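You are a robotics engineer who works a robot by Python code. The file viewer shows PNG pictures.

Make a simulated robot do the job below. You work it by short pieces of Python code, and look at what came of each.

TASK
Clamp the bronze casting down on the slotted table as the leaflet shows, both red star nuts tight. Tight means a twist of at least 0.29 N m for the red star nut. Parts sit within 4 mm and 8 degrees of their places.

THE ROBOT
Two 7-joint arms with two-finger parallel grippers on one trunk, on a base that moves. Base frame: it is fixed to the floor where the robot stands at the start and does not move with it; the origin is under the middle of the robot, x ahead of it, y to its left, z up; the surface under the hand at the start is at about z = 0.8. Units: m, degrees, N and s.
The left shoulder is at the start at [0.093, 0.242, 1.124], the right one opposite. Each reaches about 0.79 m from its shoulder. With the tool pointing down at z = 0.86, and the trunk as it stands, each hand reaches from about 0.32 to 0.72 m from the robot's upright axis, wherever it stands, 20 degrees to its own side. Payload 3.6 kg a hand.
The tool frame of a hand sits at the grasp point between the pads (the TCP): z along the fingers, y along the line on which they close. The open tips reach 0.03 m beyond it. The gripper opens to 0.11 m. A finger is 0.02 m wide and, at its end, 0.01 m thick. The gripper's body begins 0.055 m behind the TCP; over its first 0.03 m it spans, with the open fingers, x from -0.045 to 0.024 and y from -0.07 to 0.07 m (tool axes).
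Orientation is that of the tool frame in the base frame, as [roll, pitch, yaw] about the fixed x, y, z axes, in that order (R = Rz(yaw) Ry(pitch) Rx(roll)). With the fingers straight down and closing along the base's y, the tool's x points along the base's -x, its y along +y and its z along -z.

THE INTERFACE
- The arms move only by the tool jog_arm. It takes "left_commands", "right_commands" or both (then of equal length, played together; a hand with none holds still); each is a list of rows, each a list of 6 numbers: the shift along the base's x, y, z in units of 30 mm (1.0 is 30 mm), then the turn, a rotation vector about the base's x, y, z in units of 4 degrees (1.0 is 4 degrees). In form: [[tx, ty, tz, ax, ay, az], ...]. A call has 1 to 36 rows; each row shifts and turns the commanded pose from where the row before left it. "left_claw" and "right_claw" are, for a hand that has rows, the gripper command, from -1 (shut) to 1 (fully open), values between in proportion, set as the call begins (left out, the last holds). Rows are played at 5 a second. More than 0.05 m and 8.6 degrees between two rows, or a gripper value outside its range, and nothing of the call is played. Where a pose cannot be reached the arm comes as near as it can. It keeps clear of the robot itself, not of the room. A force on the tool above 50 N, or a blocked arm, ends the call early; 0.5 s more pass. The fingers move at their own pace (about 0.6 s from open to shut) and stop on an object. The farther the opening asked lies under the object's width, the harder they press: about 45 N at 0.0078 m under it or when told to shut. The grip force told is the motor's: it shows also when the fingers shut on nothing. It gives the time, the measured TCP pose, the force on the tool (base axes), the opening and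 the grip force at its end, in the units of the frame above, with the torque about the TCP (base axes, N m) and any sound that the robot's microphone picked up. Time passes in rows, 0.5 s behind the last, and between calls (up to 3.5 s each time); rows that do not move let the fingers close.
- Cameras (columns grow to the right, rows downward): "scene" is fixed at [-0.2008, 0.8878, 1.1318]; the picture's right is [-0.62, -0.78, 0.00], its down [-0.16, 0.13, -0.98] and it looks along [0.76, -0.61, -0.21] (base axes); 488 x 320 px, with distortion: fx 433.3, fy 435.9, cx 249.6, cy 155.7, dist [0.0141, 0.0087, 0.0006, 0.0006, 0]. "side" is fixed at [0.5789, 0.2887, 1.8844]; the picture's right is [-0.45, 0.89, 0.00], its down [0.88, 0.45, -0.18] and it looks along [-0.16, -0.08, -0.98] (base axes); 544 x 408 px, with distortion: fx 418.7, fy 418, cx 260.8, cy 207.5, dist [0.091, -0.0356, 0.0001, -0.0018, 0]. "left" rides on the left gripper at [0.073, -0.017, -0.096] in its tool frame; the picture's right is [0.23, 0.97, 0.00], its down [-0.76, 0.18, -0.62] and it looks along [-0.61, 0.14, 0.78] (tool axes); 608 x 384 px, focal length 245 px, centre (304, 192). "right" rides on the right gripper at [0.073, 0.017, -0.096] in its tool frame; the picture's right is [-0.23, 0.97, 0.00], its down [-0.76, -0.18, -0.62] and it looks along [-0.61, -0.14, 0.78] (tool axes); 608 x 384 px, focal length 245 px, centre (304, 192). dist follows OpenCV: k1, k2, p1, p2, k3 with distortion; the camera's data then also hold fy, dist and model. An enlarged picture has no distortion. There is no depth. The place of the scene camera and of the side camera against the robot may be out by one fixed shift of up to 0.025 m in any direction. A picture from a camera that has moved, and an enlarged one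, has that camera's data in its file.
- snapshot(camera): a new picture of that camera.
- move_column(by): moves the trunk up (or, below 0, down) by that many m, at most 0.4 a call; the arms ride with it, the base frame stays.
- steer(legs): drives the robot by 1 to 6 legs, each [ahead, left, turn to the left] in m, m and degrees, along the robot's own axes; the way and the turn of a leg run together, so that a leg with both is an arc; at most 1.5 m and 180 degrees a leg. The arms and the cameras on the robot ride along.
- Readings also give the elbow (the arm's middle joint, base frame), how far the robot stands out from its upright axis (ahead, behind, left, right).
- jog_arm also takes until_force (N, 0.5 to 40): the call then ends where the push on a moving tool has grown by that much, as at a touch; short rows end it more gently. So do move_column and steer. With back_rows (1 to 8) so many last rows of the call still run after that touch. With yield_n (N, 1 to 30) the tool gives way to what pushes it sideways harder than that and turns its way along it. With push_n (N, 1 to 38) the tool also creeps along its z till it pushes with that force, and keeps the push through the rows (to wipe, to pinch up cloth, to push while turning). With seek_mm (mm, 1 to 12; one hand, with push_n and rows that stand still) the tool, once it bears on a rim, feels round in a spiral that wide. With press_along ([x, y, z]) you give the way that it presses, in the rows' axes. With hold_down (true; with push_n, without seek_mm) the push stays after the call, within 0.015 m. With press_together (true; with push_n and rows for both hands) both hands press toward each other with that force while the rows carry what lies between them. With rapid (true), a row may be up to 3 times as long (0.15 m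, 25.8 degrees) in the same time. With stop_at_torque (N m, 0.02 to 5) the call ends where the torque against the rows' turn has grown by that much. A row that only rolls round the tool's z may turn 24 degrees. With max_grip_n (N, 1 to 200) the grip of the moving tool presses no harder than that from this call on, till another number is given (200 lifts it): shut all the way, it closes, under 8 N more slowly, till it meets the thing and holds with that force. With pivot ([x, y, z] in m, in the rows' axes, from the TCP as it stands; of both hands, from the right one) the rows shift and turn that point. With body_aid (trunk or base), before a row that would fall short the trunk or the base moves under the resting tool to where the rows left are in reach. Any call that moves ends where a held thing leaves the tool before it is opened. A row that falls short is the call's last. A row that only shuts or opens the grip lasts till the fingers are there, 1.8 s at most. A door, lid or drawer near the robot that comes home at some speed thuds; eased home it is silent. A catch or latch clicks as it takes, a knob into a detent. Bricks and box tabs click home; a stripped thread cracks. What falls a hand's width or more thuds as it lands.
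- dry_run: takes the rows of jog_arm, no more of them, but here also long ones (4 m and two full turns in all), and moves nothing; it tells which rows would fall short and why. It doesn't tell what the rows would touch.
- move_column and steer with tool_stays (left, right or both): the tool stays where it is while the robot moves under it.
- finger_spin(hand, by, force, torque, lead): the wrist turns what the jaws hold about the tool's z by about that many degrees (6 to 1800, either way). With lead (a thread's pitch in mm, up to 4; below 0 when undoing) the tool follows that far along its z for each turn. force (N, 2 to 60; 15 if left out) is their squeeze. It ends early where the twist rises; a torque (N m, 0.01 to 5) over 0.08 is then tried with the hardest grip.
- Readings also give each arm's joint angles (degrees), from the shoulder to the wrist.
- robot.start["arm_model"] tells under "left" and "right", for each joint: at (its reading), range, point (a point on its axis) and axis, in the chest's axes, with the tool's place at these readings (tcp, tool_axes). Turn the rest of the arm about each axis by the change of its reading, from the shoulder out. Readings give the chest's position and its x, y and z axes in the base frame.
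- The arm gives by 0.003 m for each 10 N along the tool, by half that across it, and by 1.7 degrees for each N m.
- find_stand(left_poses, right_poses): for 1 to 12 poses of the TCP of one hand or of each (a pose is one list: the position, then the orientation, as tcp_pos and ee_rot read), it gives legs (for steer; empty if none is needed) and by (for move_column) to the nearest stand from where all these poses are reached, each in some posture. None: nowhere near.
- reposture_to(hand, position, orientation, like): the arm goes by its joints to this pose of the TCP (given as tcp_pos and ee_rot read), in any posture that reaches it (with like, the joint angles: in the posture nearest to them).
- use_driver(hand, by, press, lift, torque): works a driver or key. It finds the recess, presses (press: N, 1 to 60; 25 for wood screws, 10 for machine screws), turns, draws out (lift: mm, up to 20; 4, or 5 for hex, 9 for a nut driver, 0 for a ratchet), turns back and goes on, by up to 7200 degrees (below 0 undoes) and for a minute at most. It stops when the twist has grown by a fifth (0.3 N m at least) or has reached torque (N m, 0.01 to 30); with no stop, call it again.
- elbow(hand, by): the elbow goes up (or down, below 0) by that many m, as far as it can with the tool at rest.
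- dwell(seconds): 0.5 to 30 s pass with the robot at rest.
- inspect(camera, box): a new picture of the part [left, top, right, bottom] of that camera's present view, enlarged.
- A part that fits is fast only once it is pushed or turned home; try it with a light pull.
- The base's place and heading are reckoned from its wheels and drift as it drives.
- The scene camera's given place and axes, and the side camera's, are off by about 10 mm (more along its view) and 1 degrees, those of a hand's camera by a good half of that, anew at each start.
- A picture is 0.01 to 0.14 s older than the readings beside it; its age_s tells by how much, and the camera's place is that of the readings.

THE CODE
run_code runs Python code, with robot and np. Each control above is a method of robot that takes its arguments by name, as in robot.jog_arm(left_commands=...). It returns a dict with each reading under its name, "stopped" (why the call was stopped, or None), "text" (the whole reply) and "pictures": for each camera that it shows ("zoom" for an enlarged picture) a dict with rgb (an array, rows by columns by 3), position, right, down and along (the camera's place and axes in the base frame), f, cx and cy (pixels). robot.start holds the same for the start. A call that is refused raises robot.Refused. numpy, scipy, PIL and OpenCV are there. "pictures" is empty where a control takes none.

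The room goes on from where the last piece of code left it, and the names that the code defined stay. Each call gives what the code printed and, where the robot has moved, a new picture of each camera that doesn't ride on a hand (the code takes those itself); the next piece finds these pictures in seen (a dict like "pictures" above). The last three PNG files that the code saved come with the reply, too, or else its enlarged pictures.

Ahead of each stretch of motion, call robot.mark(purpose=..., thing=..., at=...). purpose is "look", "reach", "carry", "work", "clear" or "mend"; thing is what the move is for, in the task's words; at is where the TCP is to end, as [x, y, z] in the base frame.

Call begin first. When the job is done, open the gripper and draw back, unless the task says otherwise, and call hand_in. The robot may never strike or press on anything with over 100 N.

Request:
begin()

```text
The code runs in /workdir/runs/start0.
time: 0.0
left_tcp_pos: [0.5075, 0.2147, 1.1515]
left_ee_rot: [-180.0, 0.0, 179.9]
left_ft_force: [0.3, 0.2, -0.1]
left_wrist_torque: [0.01, -0.03, 0.0]
left_finger_gap: 0.11
left_grasp_force: 0.1
left_joint angles: [135.6, 38.9, -98.8, 89.4, 162.5, -129.0, 97.9]
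left_elbow: [0.3135, 0.4147, 1.2663]
right_tcp_pos: [0.3965, -0.1114, 1.1532]
right_ee_rot: [-179.9, -0.2, 179.9]
right_ft_force: [0.3, -0.6, -0.4]
right_wrist_torque: [0.0, 0.0, 0.0]
right_finger_gap: 0.1099
right_grasp_force: 0.0
right_joint angles: [140.9, 32.3, -93.8, 109.1, -92.6, 117.4, -142.0]
right_elbow: [0.313, -0.3838, 1.3001]
trunk travel left (down, up): [-0.241, 0.522]
robot x, y, heading: [-0.0001, 0.0013, 0.2]
stands out: [0.561, 0.307, 0.486, 0.444]
chest position: [0.0738, 0.0009, 1.1279]
chest axes: [[0.9786, 0.0, -0.2059], [0.0, 1.0, 0.0], [0.2059, 0.0, 0.9786]]
at 0 s; pictures: scene, side
```

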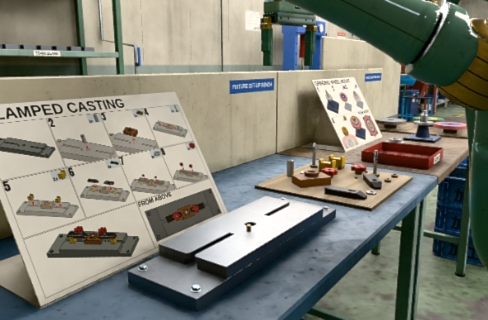

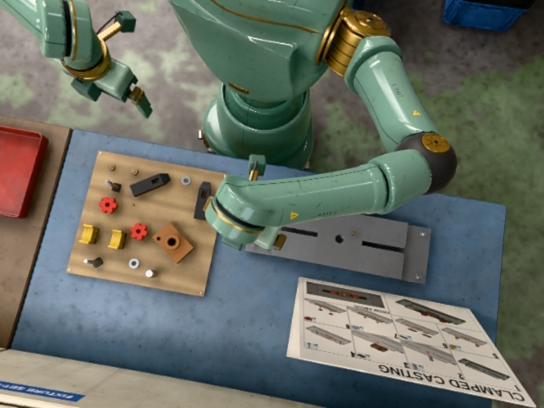

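```python
from PIL import Image
import cv2
def save(p,n,s=1):
    im=Image.fromarray(p['rgb'] if isinstance(p,dict) else p)
    if s!=1: im=im.resize((int(im.width*s),int(im.height*s)),Image.LANCZOS)
    im.save(n)
r=robot.inspect(camera='scene',box=[0,85,240,310]); print(r['text']); save(r['pictures']['zoom'],'a.png'); print(r['pictures']['zoom']['rgb'].shape)
r=robot.inspect(camera='side',box=[280,265,544,408]); save(np.ascontiguousarray(r['pictures']['zoom']['rgb'][::-1,::-1]),'b.png')
r=robot.inspect(camera='side',box=[55,140,240,305]); save(r['pictures']['zoom'],'c.png')
print(robot.start.keys())
print(robot.start['arm_model'])
```

```text
1.44 times; it has an f, cx and cy of its own
(321, 488, 3)
dict_keys(['stopped', 'text', 'time', 'left_tcp_pos', 'left_ee_rot', 'left_ft_force', 'left_wrist_torque', 'left_finger_gap', 'left_grasp_force', 'left_joint angles', 'left_elbow', 'right_tcp_pos', 'right_ee_rot', 'right_ft_force', 'right_wrist_torque', 'right_finger_gap', 'right_grasp_force', 'right_joint angles', 'right_elbow', 'trunk travel left (down, up)', 'robot x, y, heading', 'stands out', 'chest position', 'chest axes', 'pictures', 'arm_model'])
{'left': {'at': [135.57, 38.95, -98.76, 89.44, 162.51, -129.02, 97.87], 'range': [[-66.0, 170.0], [-23.0, 147.0], [-147.0, 147.0], [2.0, 144.0], [-164.0, 164.0], [-164.0, 164.0], [-172.0, 172.0]], 'point': [[0.0193, 0.1736, 0.0002], [0.0193, 0.2417, 0.0002], [0.0702, 0.3005, 0.0522], [0.2049, 0.4154, 0.1834], [0.2712, 0.3636, 0.2311], [0.3786, 0.2143, 0.2982], [0.39, 0.2143, 0.2444]], 'axis': [[0.0, -1.0, 0.0], [-0.7146, 0.0, 0.6996], [-0.5441, -0.6286, -0.5558], [0.6392, 0.1185, -0.7598], [-0.5487, 0.7625, -0.3427], [-0.9426, 0.118, 0.3123], [-0.2064, 0.0002, 0.9785]], 'slides': [False, False, False, False, False, False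, False], 'tcp': [0.4178, 0.2143, 0.1123], 'tool_axes': [[-0.9785, -0.0009, -0.2064], [-0.0008, 1.0, -0.0004], [0.2064, -0.0002, -0.9785]]}, 'right': {'at': [140.94, 32.34, -93.82, 109.13, -92.57, 117.37, -141.96], 'range': [[-66.0, 170.0], [-23.0, 147.0], [-147.0, 147.0], [2.0, 144.0], [-164.0, 164.0], [-164.0, 164.0], [-172.0, 172.0]], 'point': [[0.0193, -0.1737, 0.0002], [0.0193, -0.2418, 0.0002], [0.0691, -0.2918, 0.0616], [0.1966, -0.3841, 0.2158], [0.2326, -0.3012, 0.2501], [0.2702, -0.1109, 0.2769], [0.2815, -0.1109, 0.2231]], 'axis': [[0.0, -1.0, 0.0], [0.7769, 0.0, -0.6296], [0.532, -0.5349, 0.6564], [-0.7528, 0.0562, 0.6559], [0.192, 0.9718, 0.1371], [-0.4195, 0.682, -0.599], [0.2055, 0.0002, -0.9787]], 'slides': [False, False, False, False, False, False, False], 'tcp': [0.3093, -0.1109, 0.091], 'tool_axes': [[-0.9787, 0.0, -0.2055], [-0.0001, 1.0, 0.0002], [0.2055, 0.0002, -0.9787]]}}
at 0 s; pictures: a.png, b.png, c.png
```

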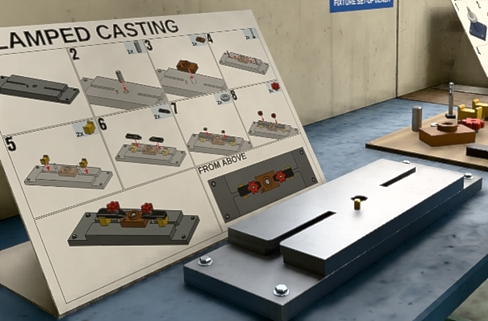

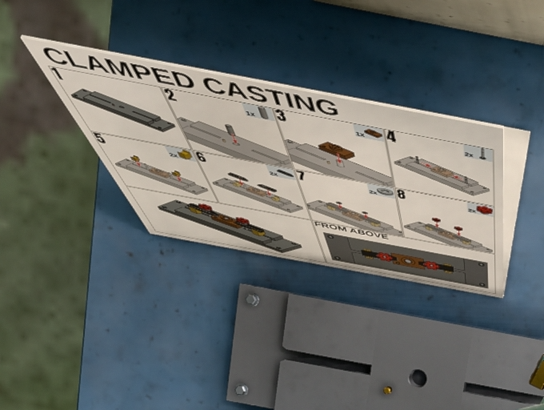

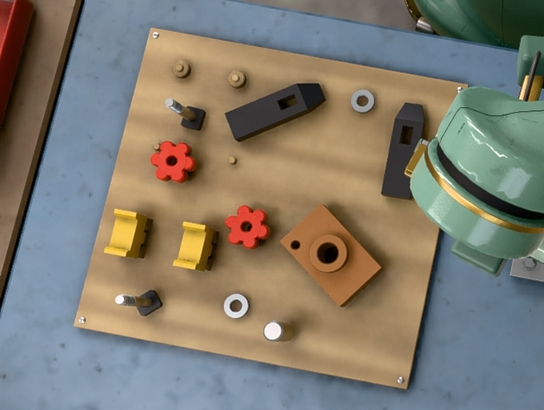

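```python
def zoom(cam,box):
    r=robot.inspect(camera=cam,box=[int(b) for b in box]); return r['pictures']['zoom']
def zc(cam,x,y,w):
    asp={'scene':320/488,'side':408/544,'left':384/608,'right':384/608}[cam]
    W,H={'scene':(488,320),'side':(544,408),'left':(608,384),'right':(608,384)}[cam]
    h=w*asp
    l=min(max(x-w/2,0),W-w);t=min(max(y-h/2,0),H-h)
    return zoom(cam,[l,t,l+w,t+h])
def grid(ps,n,cols=2,s=1):
    ims=[p['rgb'] if isinstance(p,dict) else p for p in ps]
    h=max(i.shape[0] for i in ims);w=max(i.shape[1] for i in ims)
    rows=(len(ims)+cols-1)//cols
    G=np.zeros((rows*h,cols*w,3),np.uint8)
    for k,i in enumerate(ims):
        G[(k//cols)*h:(k//cols)*h+i.shape[0],(k%cols)*w:(k%cols)*w+i.shape[1]]=i
    save(G,n,s)
ps=[zc('scene',*c,81) for c in [(30,145),(82,140),(128,135),(168,125)]]
grid(ps,'a.png',2,1.5)
ps=[zc('scene',*c,81) for c in [(45,197),(103,187),(150,177),(188,167)]]
grid(ps,'b.png',2,1.5)
ps=[zc('scene',*c) for c in [(92,243,105),(92,243,70),(183,213,90),(185,213,60)]]
grid(ps,'c.png',2,1.5)
```

```text
at 0 s; pictures: a.png, b.png, c.png
```

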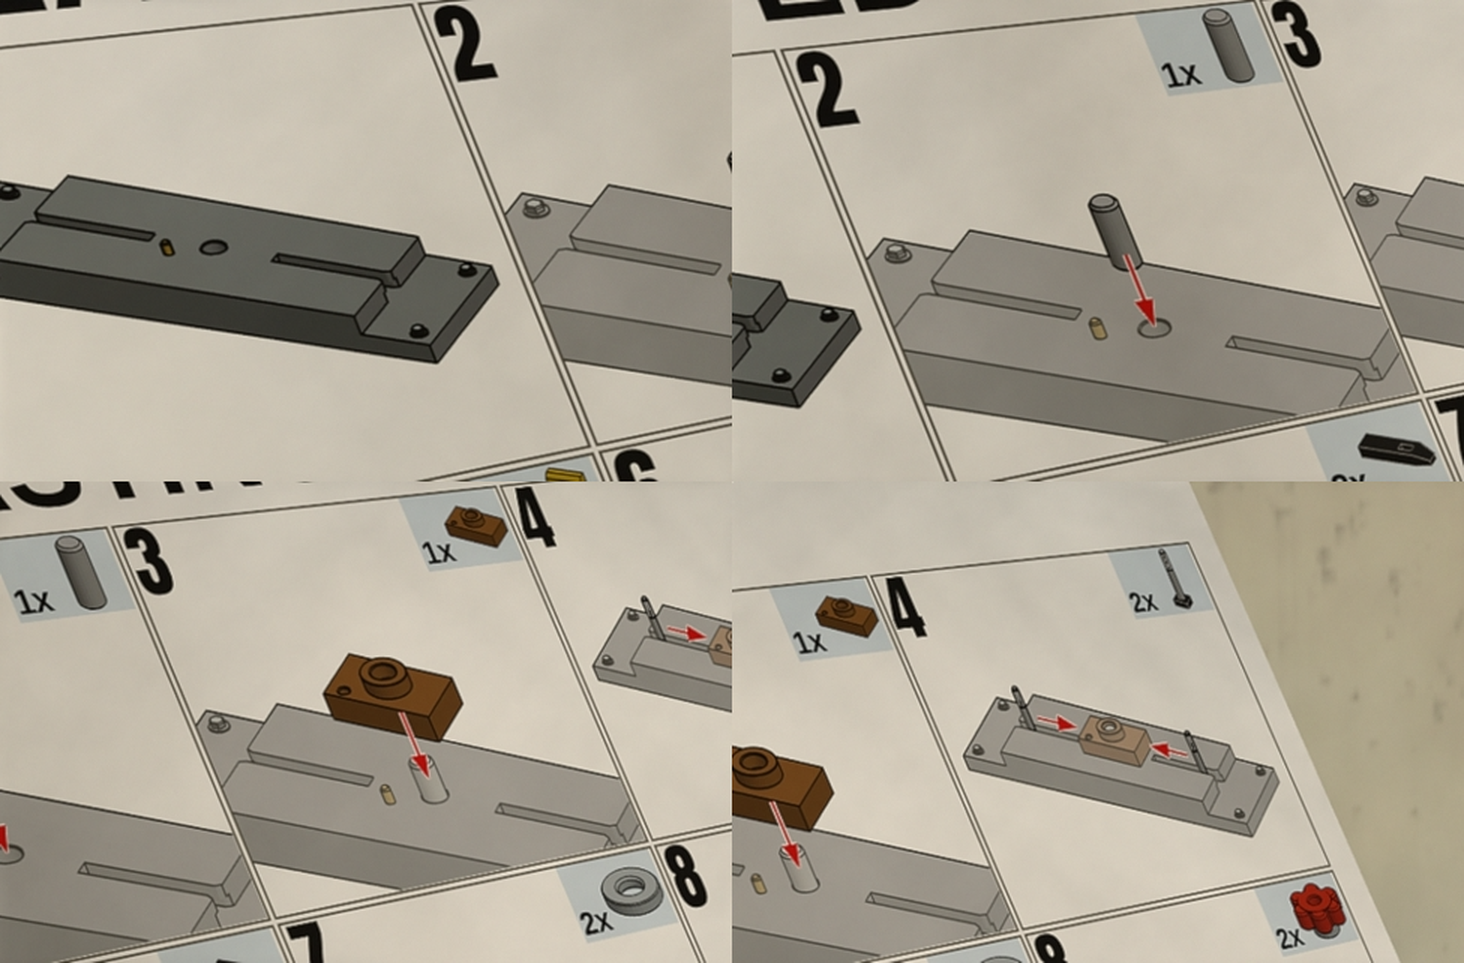

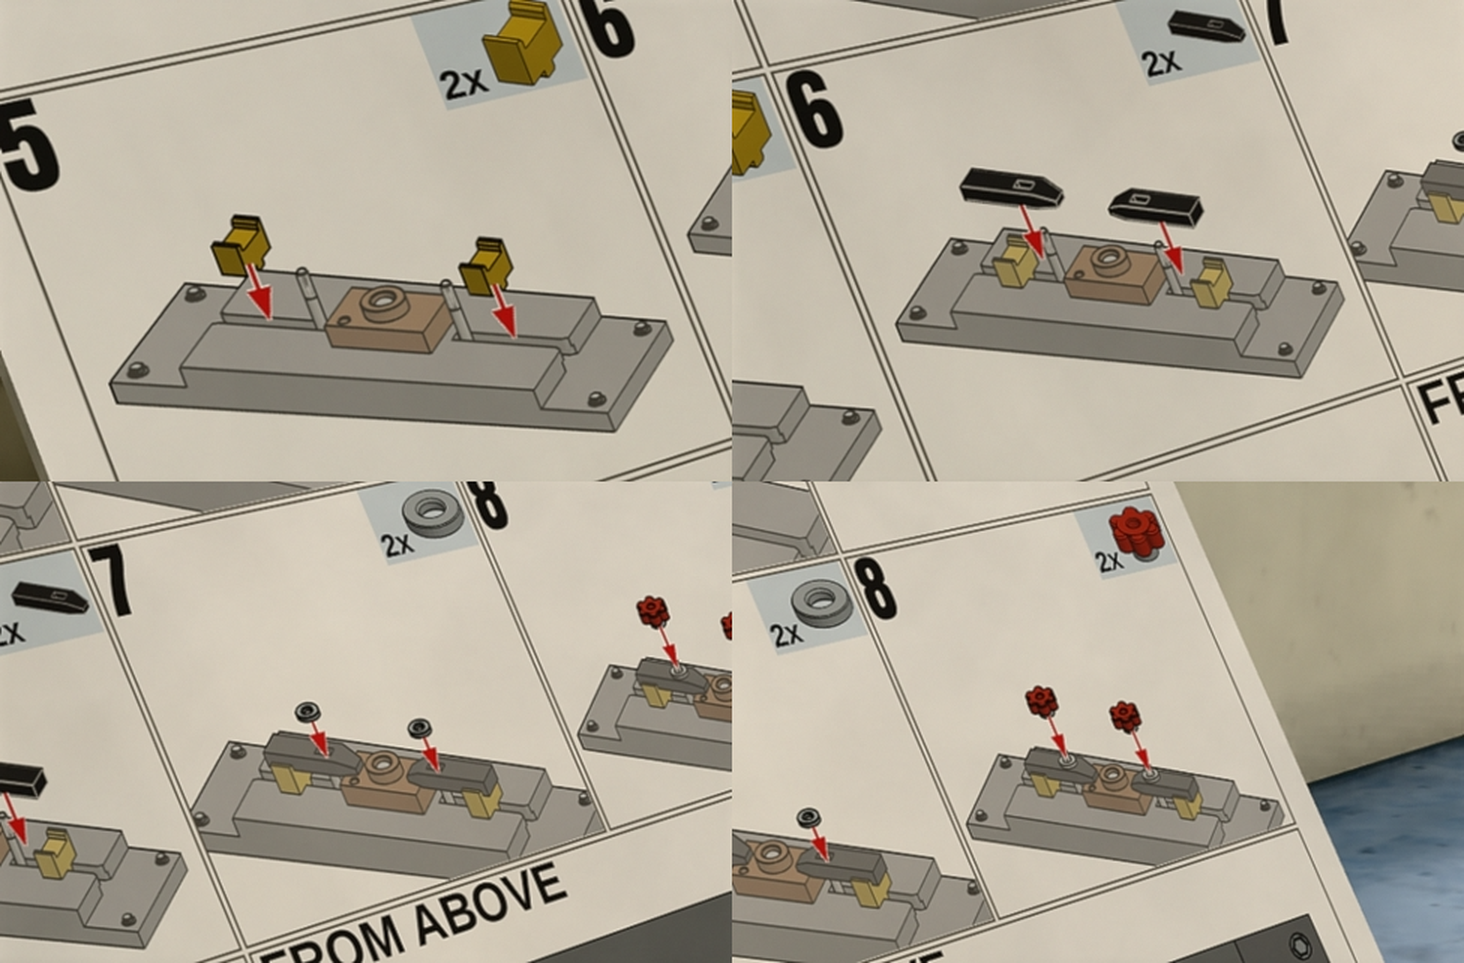

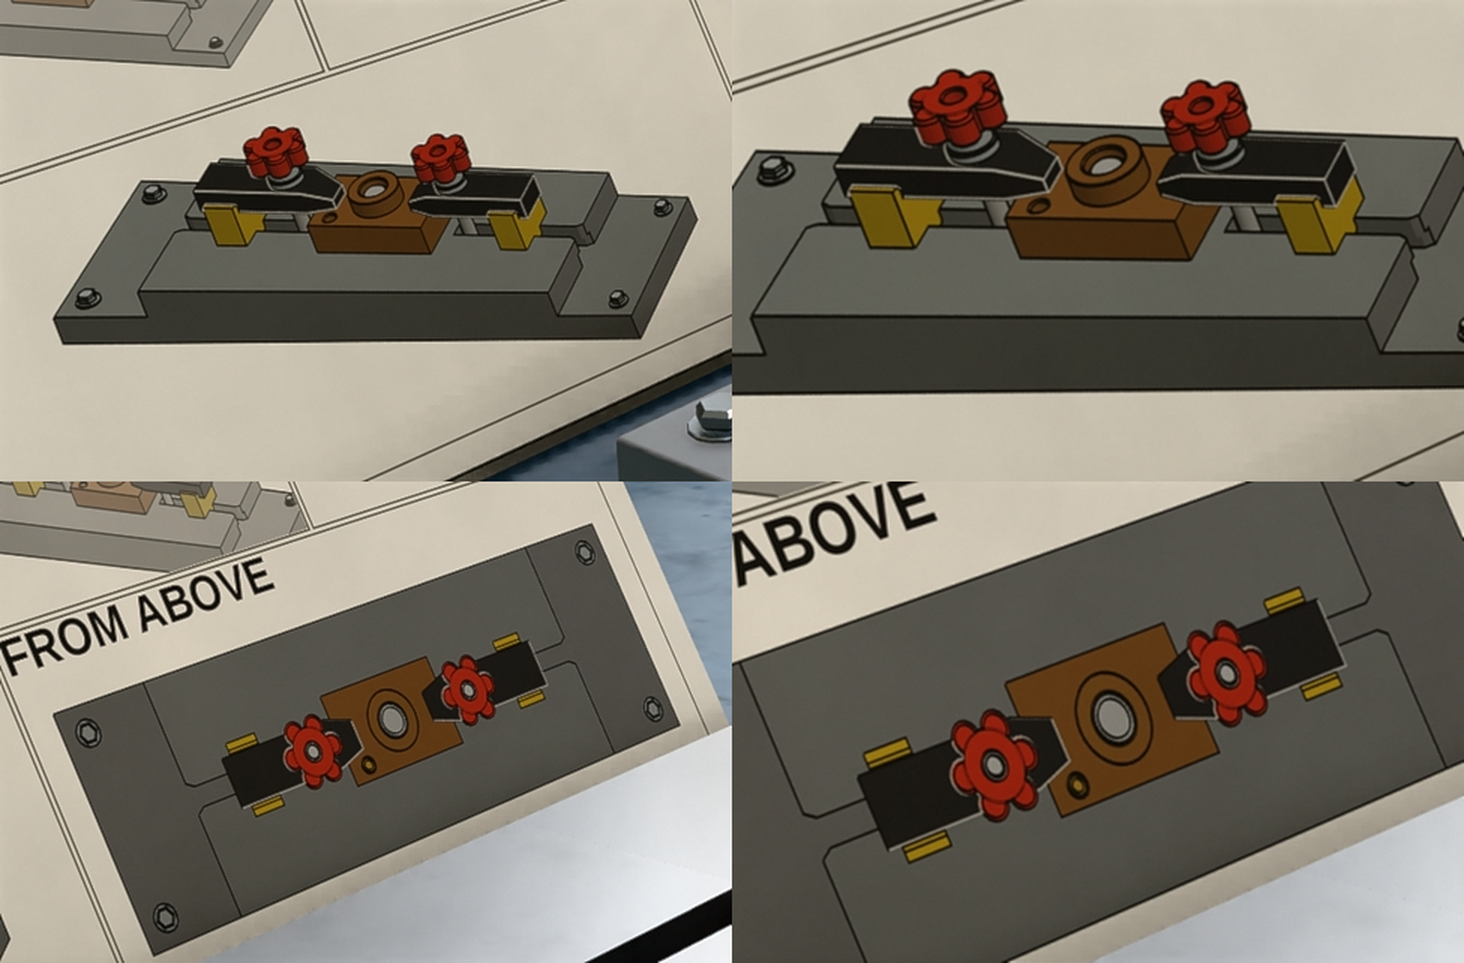

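```python
S0={c:robot.snapshot(camera=c)['pictures'][c] for c in ['scene','side','left','right']}
grid([S0['left'],S0['right']],'a.png',1,2)
ps=[zc('scene',*c) for c in [(310,165,81),(365,172,81),(335,172,160),(235,250,220)]]
grid(ps,'b.png',2,1.5)
ps=[zc('side',*c) for c in [(125,185,90),(185,205,90),(105,245,90),(160,250,90)]]
grid(ps,'c.png',2,1.4)
for c in S0: print(c,{k:v for k,v in S0[c].items() if k!='rgb'})
```

```text
scene {'position': array([-0.2008,  0.8878,  1.1318]), 'right': array([-0.6245, -0.781 ,  0.    ]), 'down': array([-0.1612,  0.1289, -0.9785]), 'along': array([ 0.7642, -0.6111, -0.2063]), 'f': 433.3, 'cx': 249.6, 'cy': 155.7, 'fy': 435.9, 'dist': array([0.0141, 0.0087, 0.0006, 0.0006, 0.    ]), 'model': 'radial', 'age_s': 0.111}
side {'position': array([0.5789, 0.2887, 1.8844]), 'right': array([-0.4536,  0.8912,  0.    ]), 'down': array([ 0.8769,  0.4464, -0.1785]), 'along': array([-0.1591, -0.081 , -0.9839]), 'f': 418.7, 'cx': 260.8, 'cy': 207.5, 'fy': 418.0, 'dist': array([ 0.091 , -0.0356,  0.0001, -0.0018,  0.    ]), 'model': 'radial', 'age_s': 0.114}
left {'position': array([0.4355, 0.1982, 1.2464]), 'right': array([-0.2273,  0.9738, -0.0014]), 'down': array([0.7609, 0.1784, 0.6239]), 'along': array([ 0.6078,  0.1407, -0.7815]), 'f': 245.4, 'cx': 304.0, 'cy': 192.0, 'age_s': 0.118}
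right {'position': array([ 0.3242, -0.0929,  1.2492]), 'right': array([ 0.2268,  0.974 , -0.    ]), 'down': array([ 0.7628, -0.1775,  0.6217]), 'along': array([ 0.6055, -0.141 , -0.7833]), 'f': 245.4, 'cx': 304.0, 'cy': 192.0, 'age_s': 0.125}
at 0 s; pictures: a.png, b.png, c.png
```

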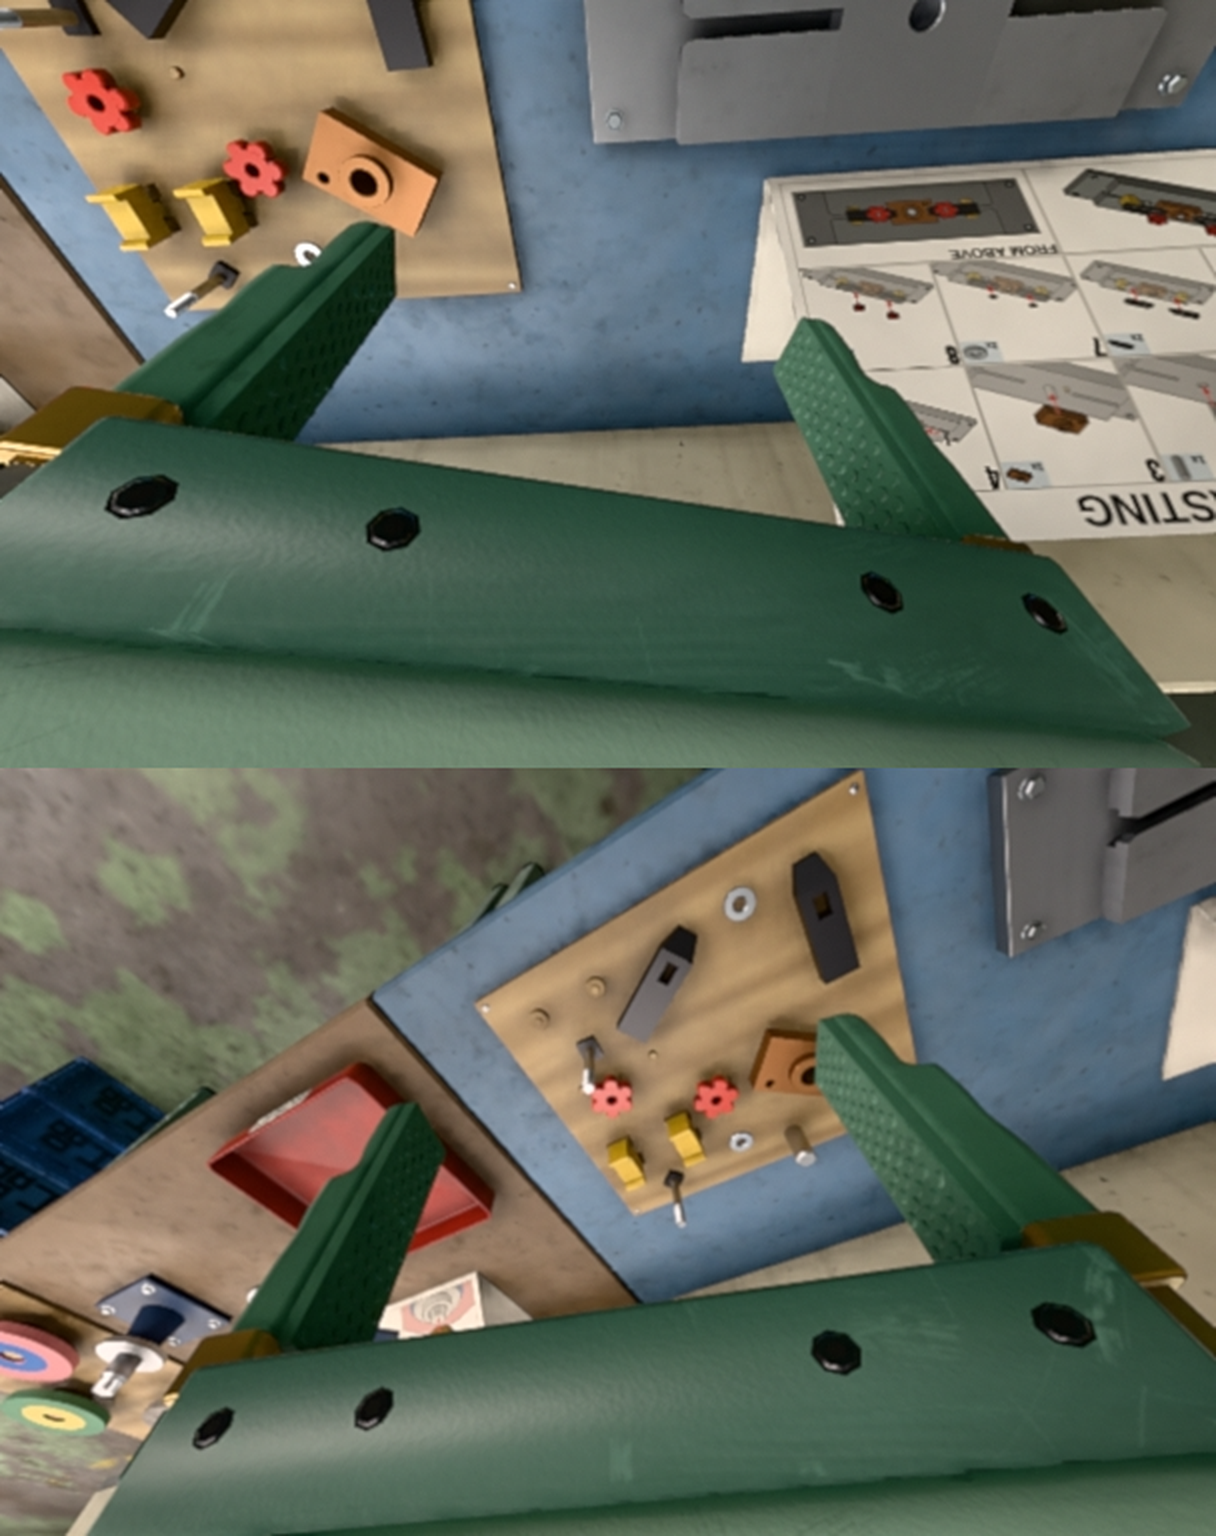

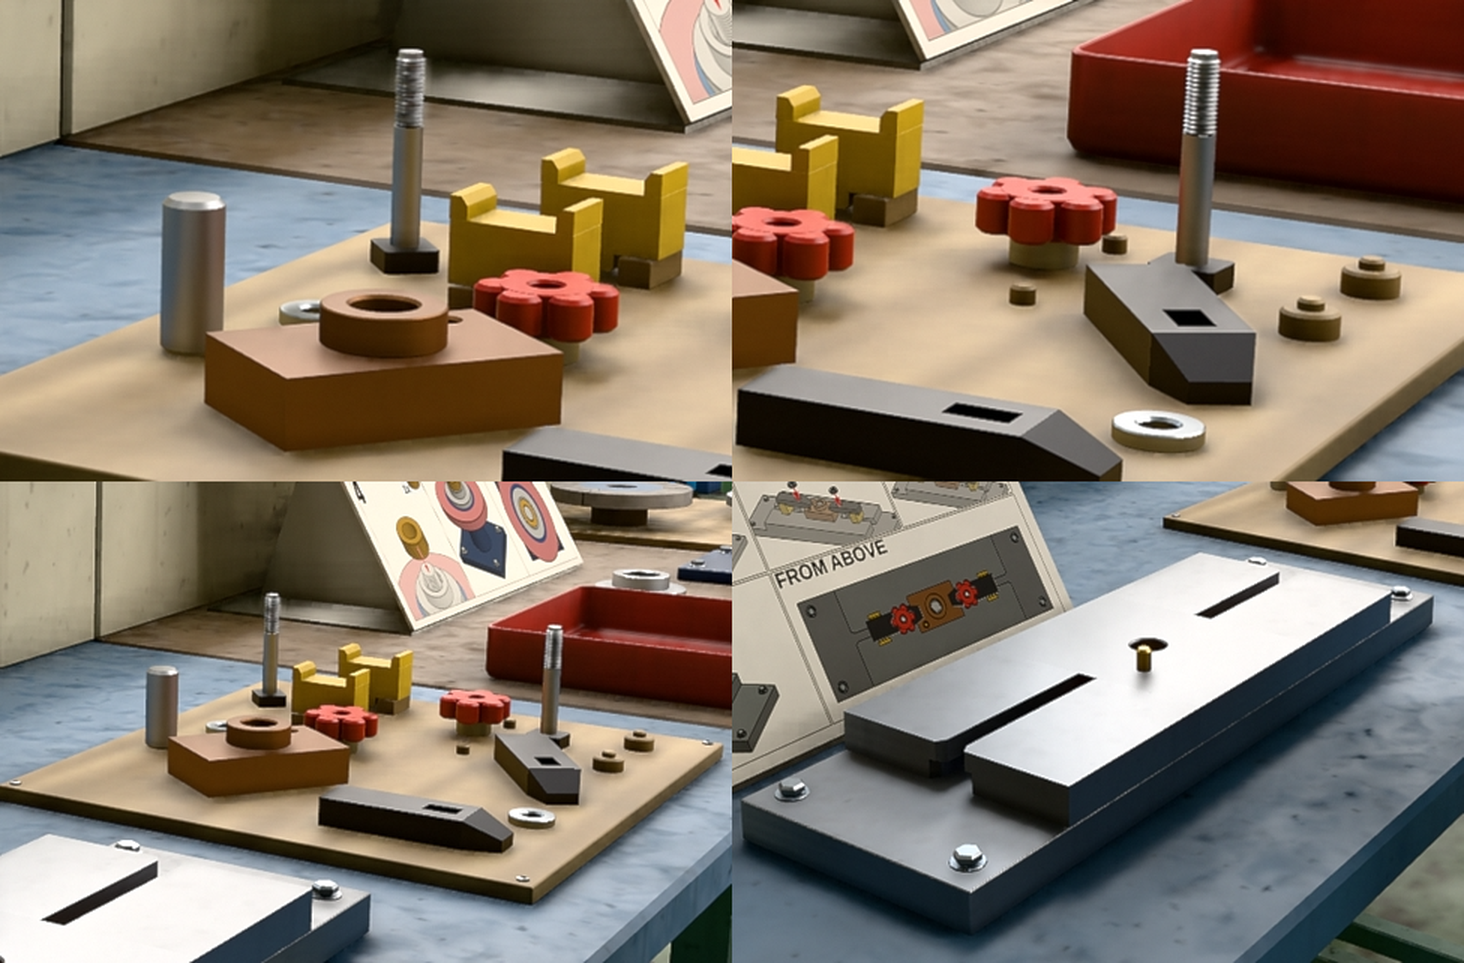

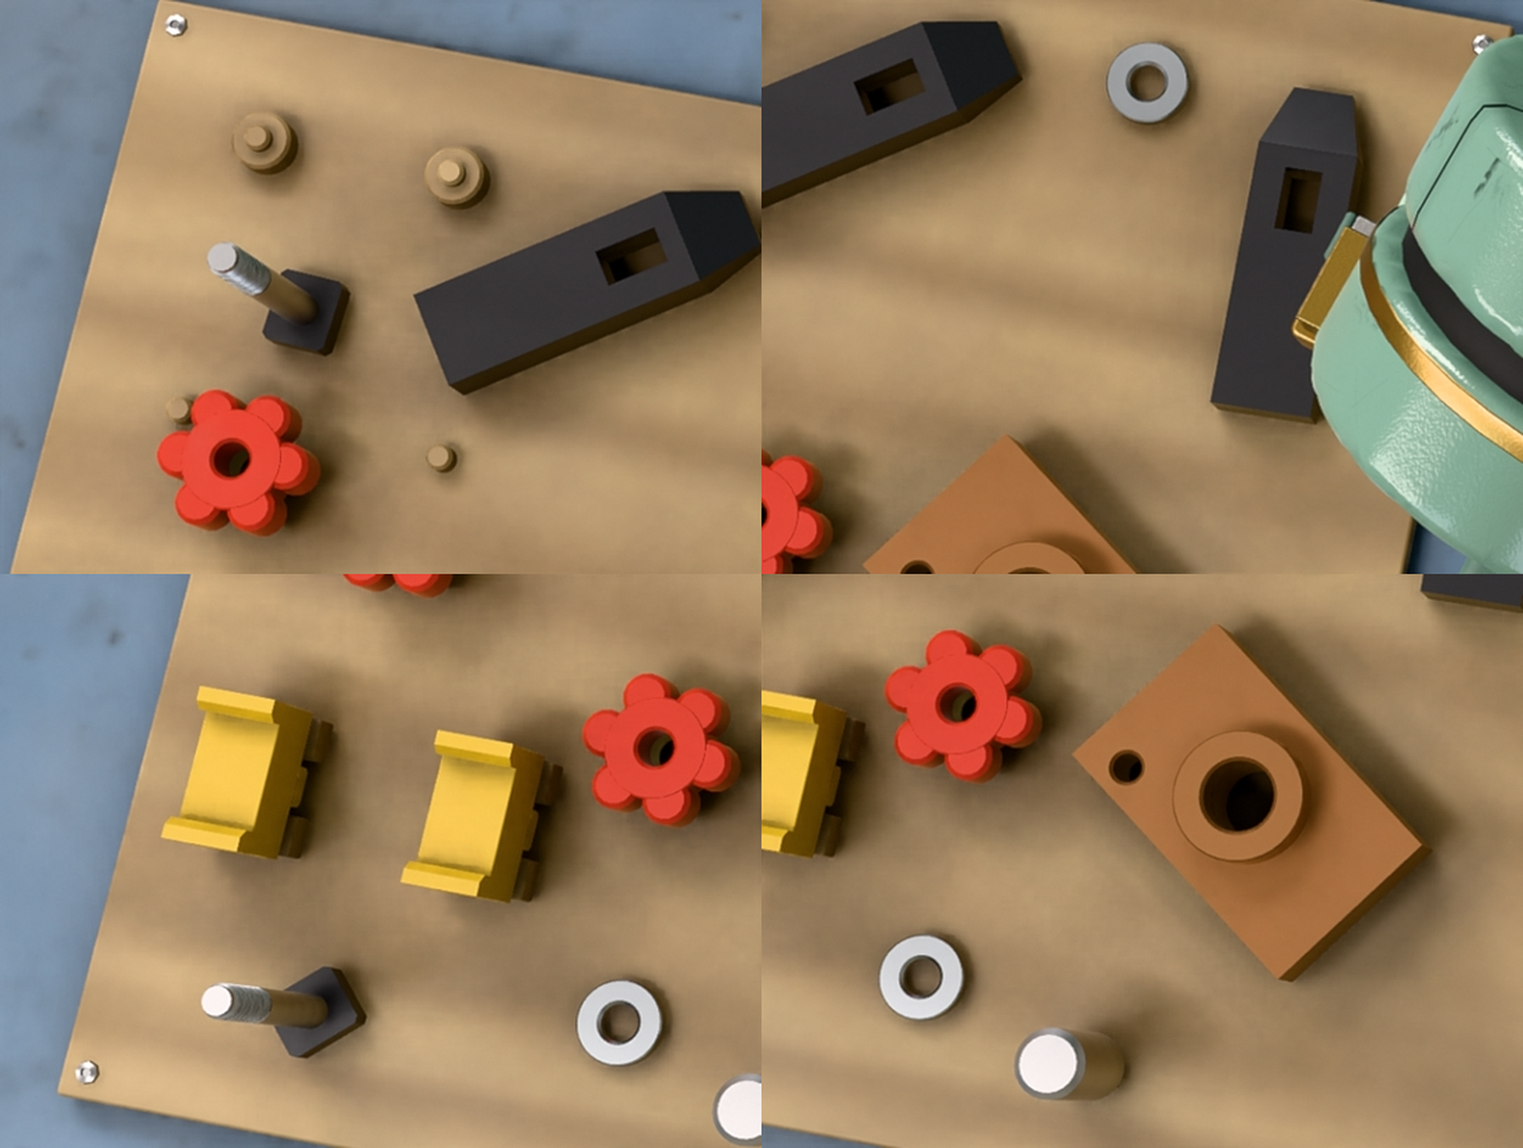

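```python
from scipy.spatial.transform import Rotation as Rot
np.set_printoptions(precision=4,suppress=True,linewidth=150)
def camR(p): 
    M=np.array([p['right'],p['down'],p['along']]).T
    U,_,V=np.linalg.svd(M); return U@V
def ray(p,u,v):
    if 'dist' in p and p.get('dist') is not None:
        K=np.array([[p['f'],0,p['cx']],[0,p.get('fy',p['f']),p['cy']],[0,0,1]])
        x,y=cv2.undistortPoints(np.array([[[u,v]]],float),K,np.array(p['dist']))[0,0]
    else: x=(u-p['cx'])/p['f'];y=(v-p['cy'])/p.get('fy',p['f'])
    d=camR(p)@np.array([x,y,1.]); return np.array(p['position']),d/np.linalg.norm(d)
def onz(p,u,v,z):
    o,d=ray(p,u,v); return o+d*(z-o[2])/d[2]
s=S0['side']
for n,u,v,z in [('hole',339,239,.84),('brass',354,234,.84),('tab corner',431,229,.82),('tabc2',425,283,.82),('tabc3',247,253,.82),('pin',149,274,.86),('cast',172,242,.84),('boardA',99,151,.81),('boardB',67,272,.81),('boardC',204,297,.81),('boardD',225,172,.81),('bench1',72,128,.8),('bench2',505,204,.8),('leaf1',299,277,.8),('leaf2',487,311,.8),('leaftop',287,356,1.0),('leaftop2',540,405,1.0)]:
    print(n,onz(s,u,v,z))
z=zc('side',339,239,90); print({k:v for k,v in z.items() if k!='rgb'})
z=zc('left',100,100,101); print({k:v for k,v in z.items() if k!='rgb'},z['rgb'].shape)
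print(robot.start['text'])
```

```text
hole [0.3928 0.4129 0.84  ]
brass [0.3645 0.4407 0.84  ]
tab corner [0.2607 0.61   0.82  ]
tabc2 [0.3918 0.6486 0.82  ]
tabc3 [0.5271 0.2232 0.82  ]
pin [0.6792 0.0394 0.86  ]
cast [0.5878 0.0458 0.84  ]
boardA [ 0.4633 -0.2477  0.81  ]
boardB [ 0.7692 -0.1548  0.81  ]
boardC [0.6721 0.1772 0.81  ]
boardD [0.3629 0.0726 0.81  ]
bench1 [ 0.4394 -0.3473  0.8   ]
bench2 [0.1098 0.7562 0.8   ]
leaf1 [0.52  0.368 0.8  ]
leaf2 [0.3818 0.8137 0.8   ]
leaftop [0.681  0.3996 1.    ]
leaftop2 [0.5356 0.8649 1.    ]
{'position': array([0.5789, 0.2887, 1.8844]), 'right': array([-0.4536,  0.8912,  0.    ]), 'down': array([ 0.8769,  0.4464, -0.1785]), 'along': array([-0.1591, -0.081 , -0.9839]), 'f': 2549.6, 'cx': -202.2, 'cy': 16.1, 'age_s': 0.114}
{'position': array([0.4355, 0.1982, 1.2464]), 'right': array([-0.2273,  0.9738, -0.0014]), 'down': array([0.7609, 0.1784, 0.6239]), 'along': array([ 0.6078,  0.1407, -0.7815]), 'f': 1477.3, 'cx': 1535.0, 'cy': 748.8, 'age_s': 0.118} (384, 608, 3)
time: 0.0
left_tcp_pos: [0.5075, 0.2147, 1.1515]
left_ee_rot: [-180.0, 0.0, 179.9]
left_ft_force: [0.3, 0.2, -0.1]
left_wrist_torque: [0.01, -0.03, 0.0]
left_finger_gap: 0.11
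left_grasp_force: 0.1
left_joint angles: [135.6, 38.9, -98.8, 89.4, 162.5, -129.0, 97.9]
left_elbow: [0.3135, 0.4147, 1.2663]
right_tcp_pos: [0.3965, -0.1114, 1.1532]
right_ee_rot: [-179.9, -0.2, 179.9]
right_ft_force: [0.3, -0.6, -0.4]
right_wrist_torque: [0.0, 0.0, 0.0]
right_finger_gap: 0.1099
right_grasp_force: 0.0
right_joint angles: [140.9, 32.3, -93.8, 109.1, -92.6, 117.4, -142.0]
right_elbow: [0.313, -0.3838, 1.3001]
trunk travel left (down, up): [-0.241, 0.522]
robot x, y, heading: [-0.0001, 0.0013, 0.2]
stands out: [0.561, 0.307, 0.486, 0.444]
chest position: [0.0738, 0.0009, 1.1279]
chest axes: [[0.9786, 0.0, -0.2059], [0.0, 1.0, 0.0], [0.2059, 0.0, 0.9786]]
at 0 s; pictures: 029_zoom.png, 030_zoom.png
```

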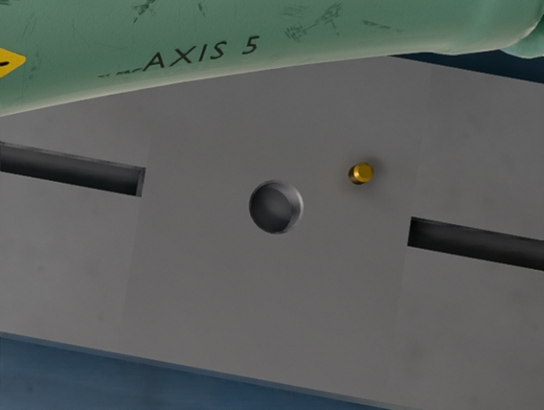

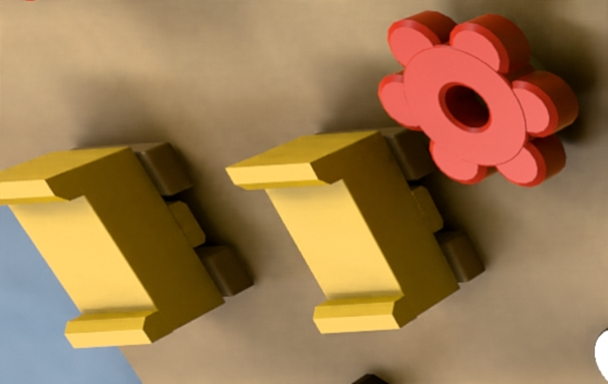

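```python
import time,pickle,os,glob
SZ={'scene':(488,320),'side':(544,408),'left':(608,384),'right':(608,384)}
def mosaic(cam,box,k=6):
    W,H=SZ[cam]; w=int(np.ceil(W/k));h=int(np.ceil(H/k))
    l,t,r_,b=box
    nx=max(1,int(np.ceil((r_-l-w)/(w-6)))+1); ny=max(1,int(np.ceil((b-t-h)/(h-6)))+1)
    xs=np.linspace(l,max(l,r_-w),nx);ys=np.linspace(t,max(t,b-h),ny)
    tiles=[]
    for y in ys:
        for x in xs:
            x=int(min(max(x,0),W-w));y=int(min(max(y,0),H-h))
            tiles.append(zoom(cam,[x,y,x+w,y+h]))
    f=float(np.mean([q['f'] for q in tiles]))
    x0=min(-q['cx']/q['f'] for q in tiles);x1=max((q['rgb'].shape[1]-q['cx'])/q['f'] for q in tiles)
    y0=min(-q['cy']/q['f'] for q in tiles);y1=max((q['rgb'].shape[0]-q['cy'])/q['f'] for q in tiles)
    cx=-x0*f;cy=-y0*f;WW=int((x1-x0)*f);HH=int((y1-y0)*f)
    acc=np.zeros((HH,WW,3),np.float32);wt=np.zeros((HH,WW),np.float32)
    for q in tiles:
        s=f/q['f']; M=np.array([[s,0,cx-0.5-s*(q['cx']-0.5)],[0,s,cy-0.5-s*(q['cy']-0.5)]])
        hh,ww=q['rgb'].shape[:2]
        m=np.minimum(np.minimum(np.arange(ww),np.arange(ww)[::-1])[None,:],np.minimum(np.arange(hh),np.arange(hh)[::-1])[:,None]).astype(np.float32); m=np.clip(m,0,20)
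        m=cv2.warpAffine(m,M,(WW,HH))
        acc+=cv2.warpAffine(q['rgb'].astype(np.float32),M,(WW,HH),flags=cv2.INTER_CUBIC,borderMode=cv2.BORDER_REPLICATE)*m[...,None]; wt+=m
    q=tiles[0]
    return dict(rgb=np.clip(acc/np.maximum(wt,1e-6)[...,None],0,255).astype(np.uint8),f=f,cx=cx,cy=cy,position=np.mean([q['position'] for q in tiles],0),right=q['right'],down=q['down'],along=q['along'],cam=cam)
t0=time.time()
V={}
V['side0']=mosaic('side',[55,140,445,320])
V['scene0']=mosaic('scene',[115,130,425,320])
V['left0']=mosaic('left',[0,0,608,200],4)
V['right0']=mosaic('right',[220,0,608,240],4)
print(time.time()-t0,{k:v['rgb'].shape for k,v in V.items()})
save(V['side0'],'a.png',0.7);save(V['scene0'],'b.png',0.8);save(V['left0'],'c.png',0.7)
th=np.radians(16.8);U=np.array([np.cos(th),np.sin(th),0]);Vv=np.array([-np.sin(th),np.cos(th),0])
def pose(u,v,z,yaw): 
    p=U*u+Vv*v; return [float(p[0]),float(p[1]),z,180,0,yaw]
for n,(u,v,z) in dict(bolt1=(98,263,.82),bolt2=(117,187,.82),y1=(88,234,.85),y2=(116,239,.85),nut=(107,206,.84)).items():
    p=onz(s,u,v,z);print(n,p,p@U,p@Vv)
P=[pose(.66,-.29,.87,180),pose(.6,-.32,.85,107),pose(.45,-.28,.87,197),pose(.66,-.16,.86,180),pose(.494,.47,.89,197),pose(.494,.09,.89,197),pose(.494,.39,.88,287),pose(.41,-.12,.84,180)]
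print(robot.find_stand(left_poses=P)['text'])
print(robot.find_stand(right_poses=P)['text'])
```

```text
25.01300573348999 {'side0': (1086, 2319, 3), 'scene0': (1126, 1844, 3), 'left0': (800, 2432, 3), 'right0': (959, 1551, 3)}
bolt1 [ 0.7154 -0.0956  0.82  ] 0.6572233976780543 -0.298255123094947
bolt2 [ 0.5269 -0.1534  0.82  ] 0.46005114143994 -0.29911560662285247
y1 [ 0.6618 -0.1426  0.85  ] 0.5923678130979259 -0.32784528022083037
y2 [ 0.6423 -0.0766  0.85  ] 0.5927871326125015 -0.25896226788123267
nut [ 0.5813 -0.1421  0.84  ] 0.5153850808215178 -0.30407705576567573
legs: [[0.225, -0.15, 0.0]]
by: 0.1
legs: [[0.075, 0.3, 0.0], [0.0, 0.0, 30.0]]
by: 0.1
at 0 s; pictures: scene, side, a.png, b.png, c.png
```

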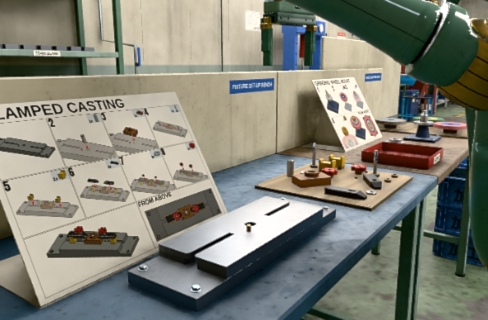

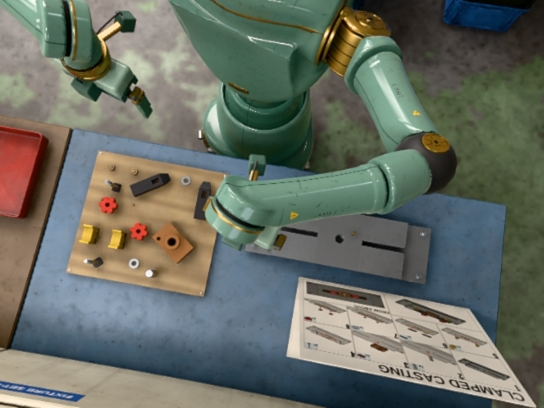

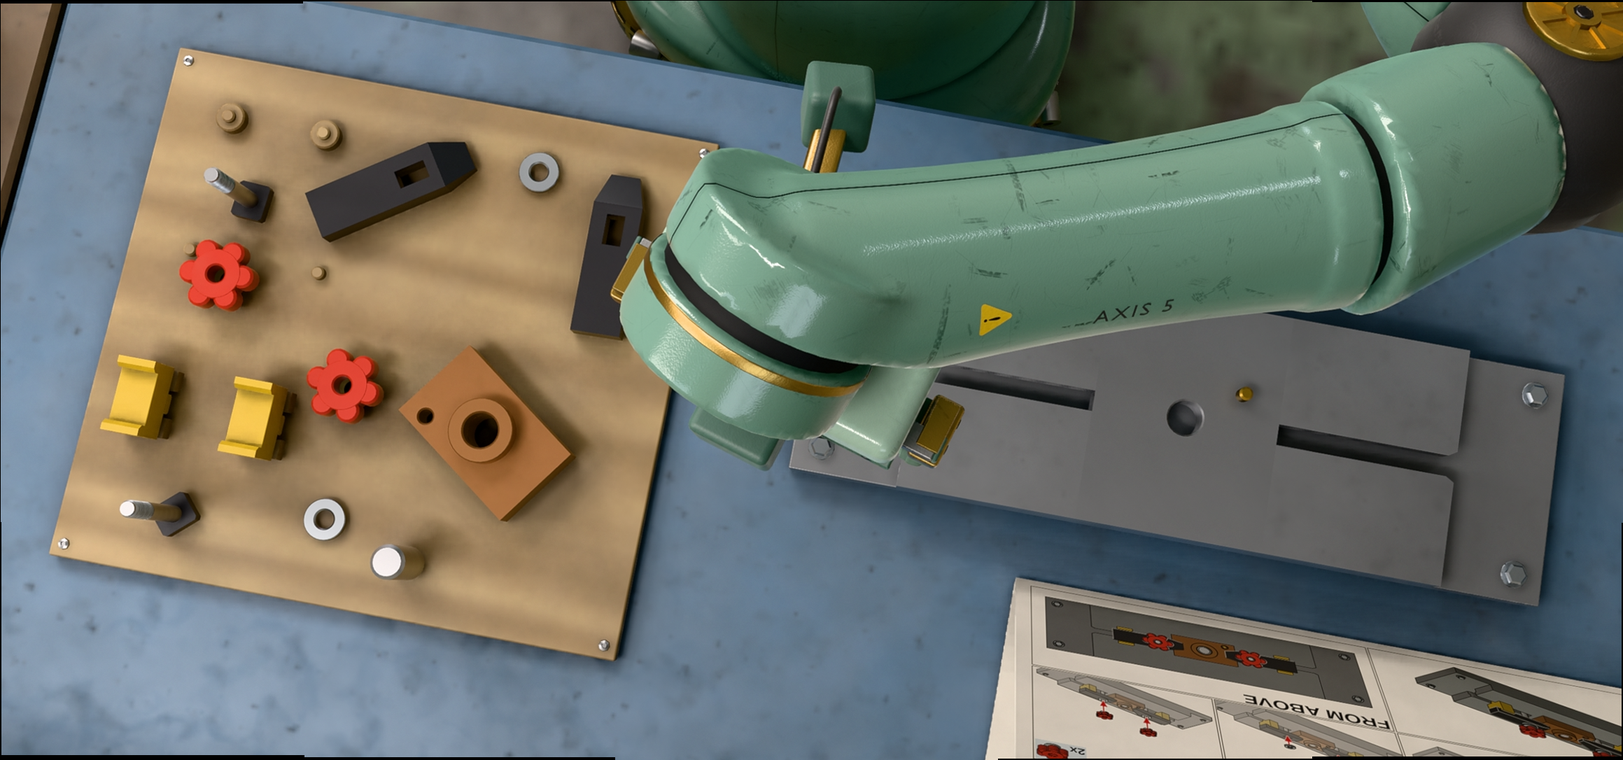

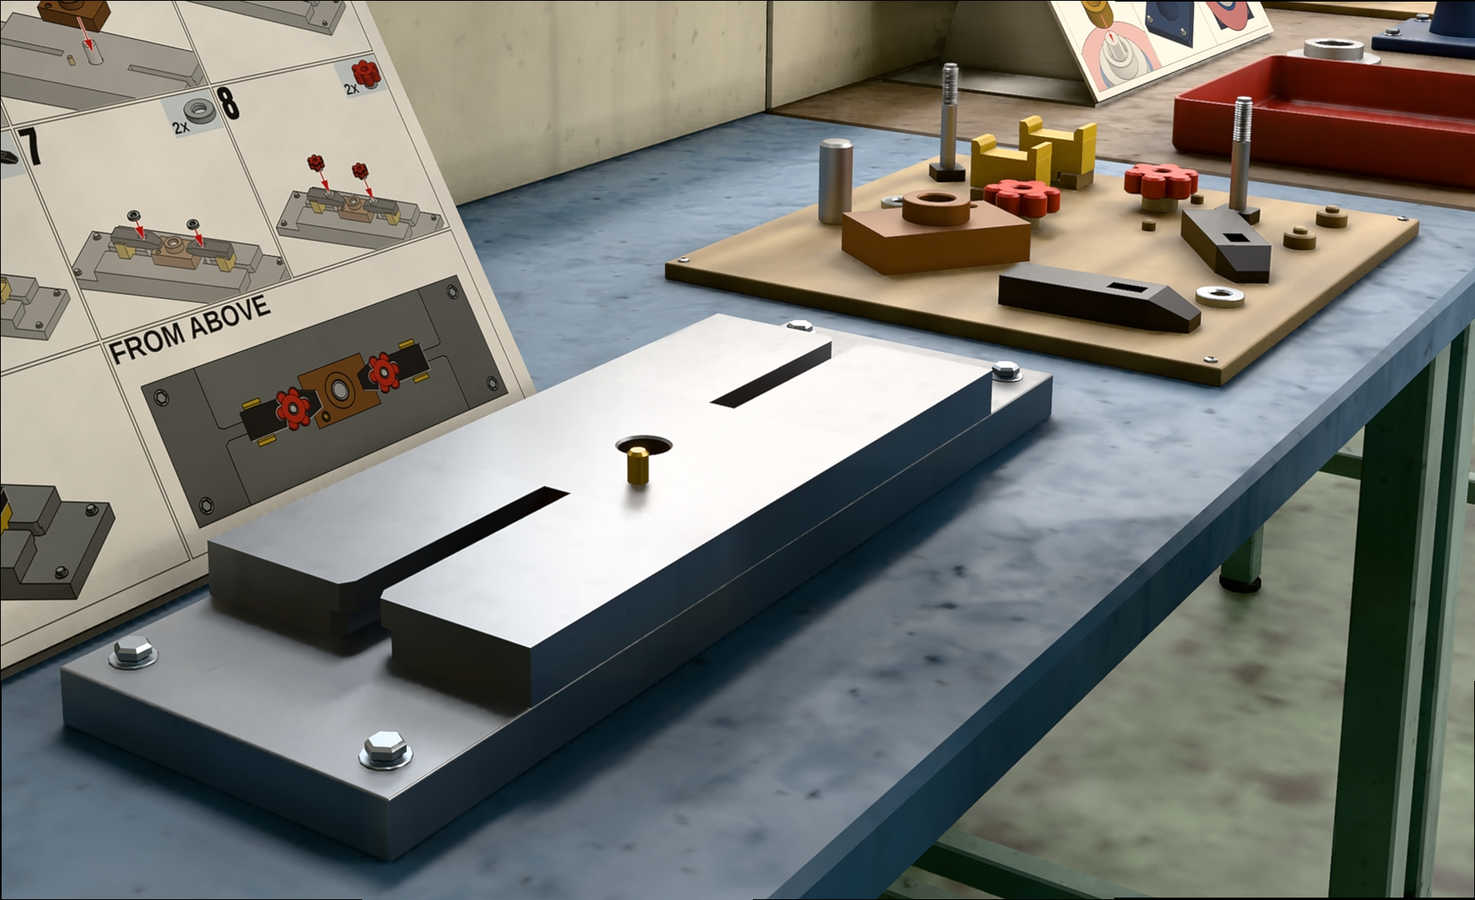

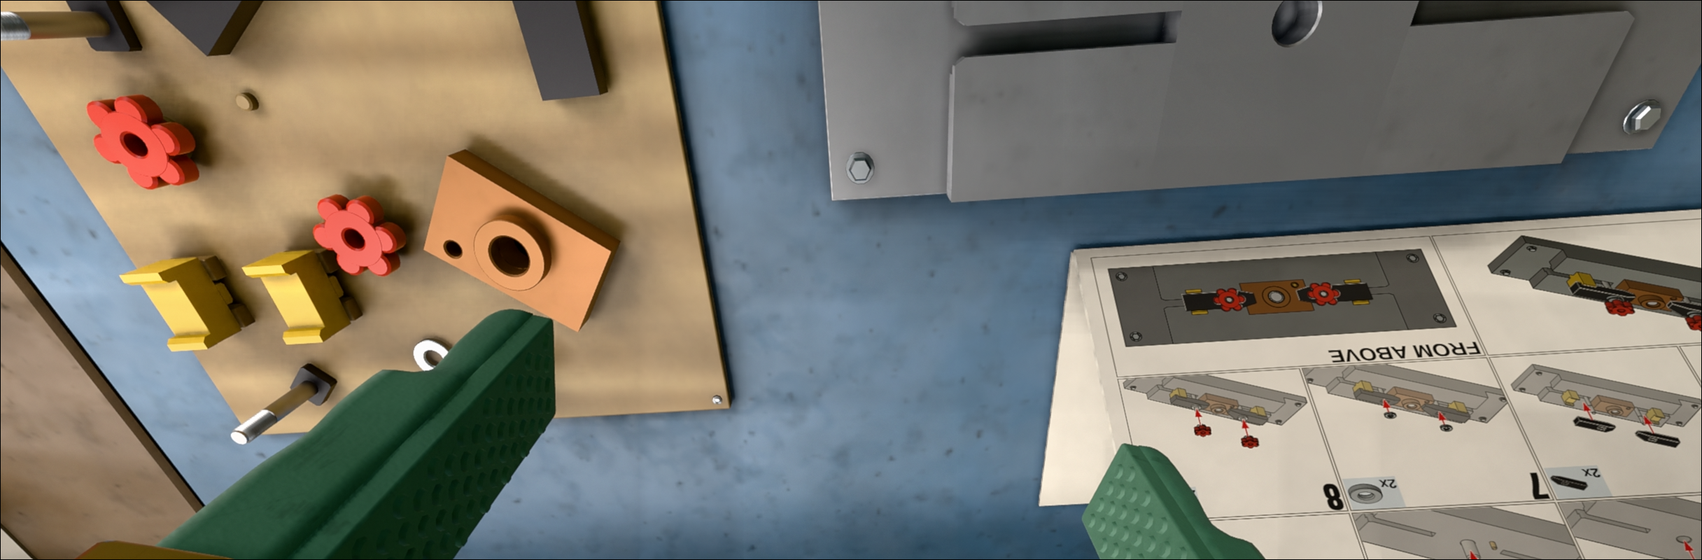

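```python
save(V['right0'],'a.png')
z=zc('side',258,110,220); z2=zc('scene',400,160,488); grid([z,z2],'b.png',2,1.4); Zbase=z
V['leafL']=mosaic('left',[390,82,528,130],6); save(V['leafL'],'c.png',2); print(V['leafL']['rgb'].shape)
import inspect as _i
print([m for m in dir(robot) if not m.startswith('_')])
```

```text
(384, 822, 3)
['Refused', 'start']
at 0 s; pictures: a.png, b.png, c.png
```

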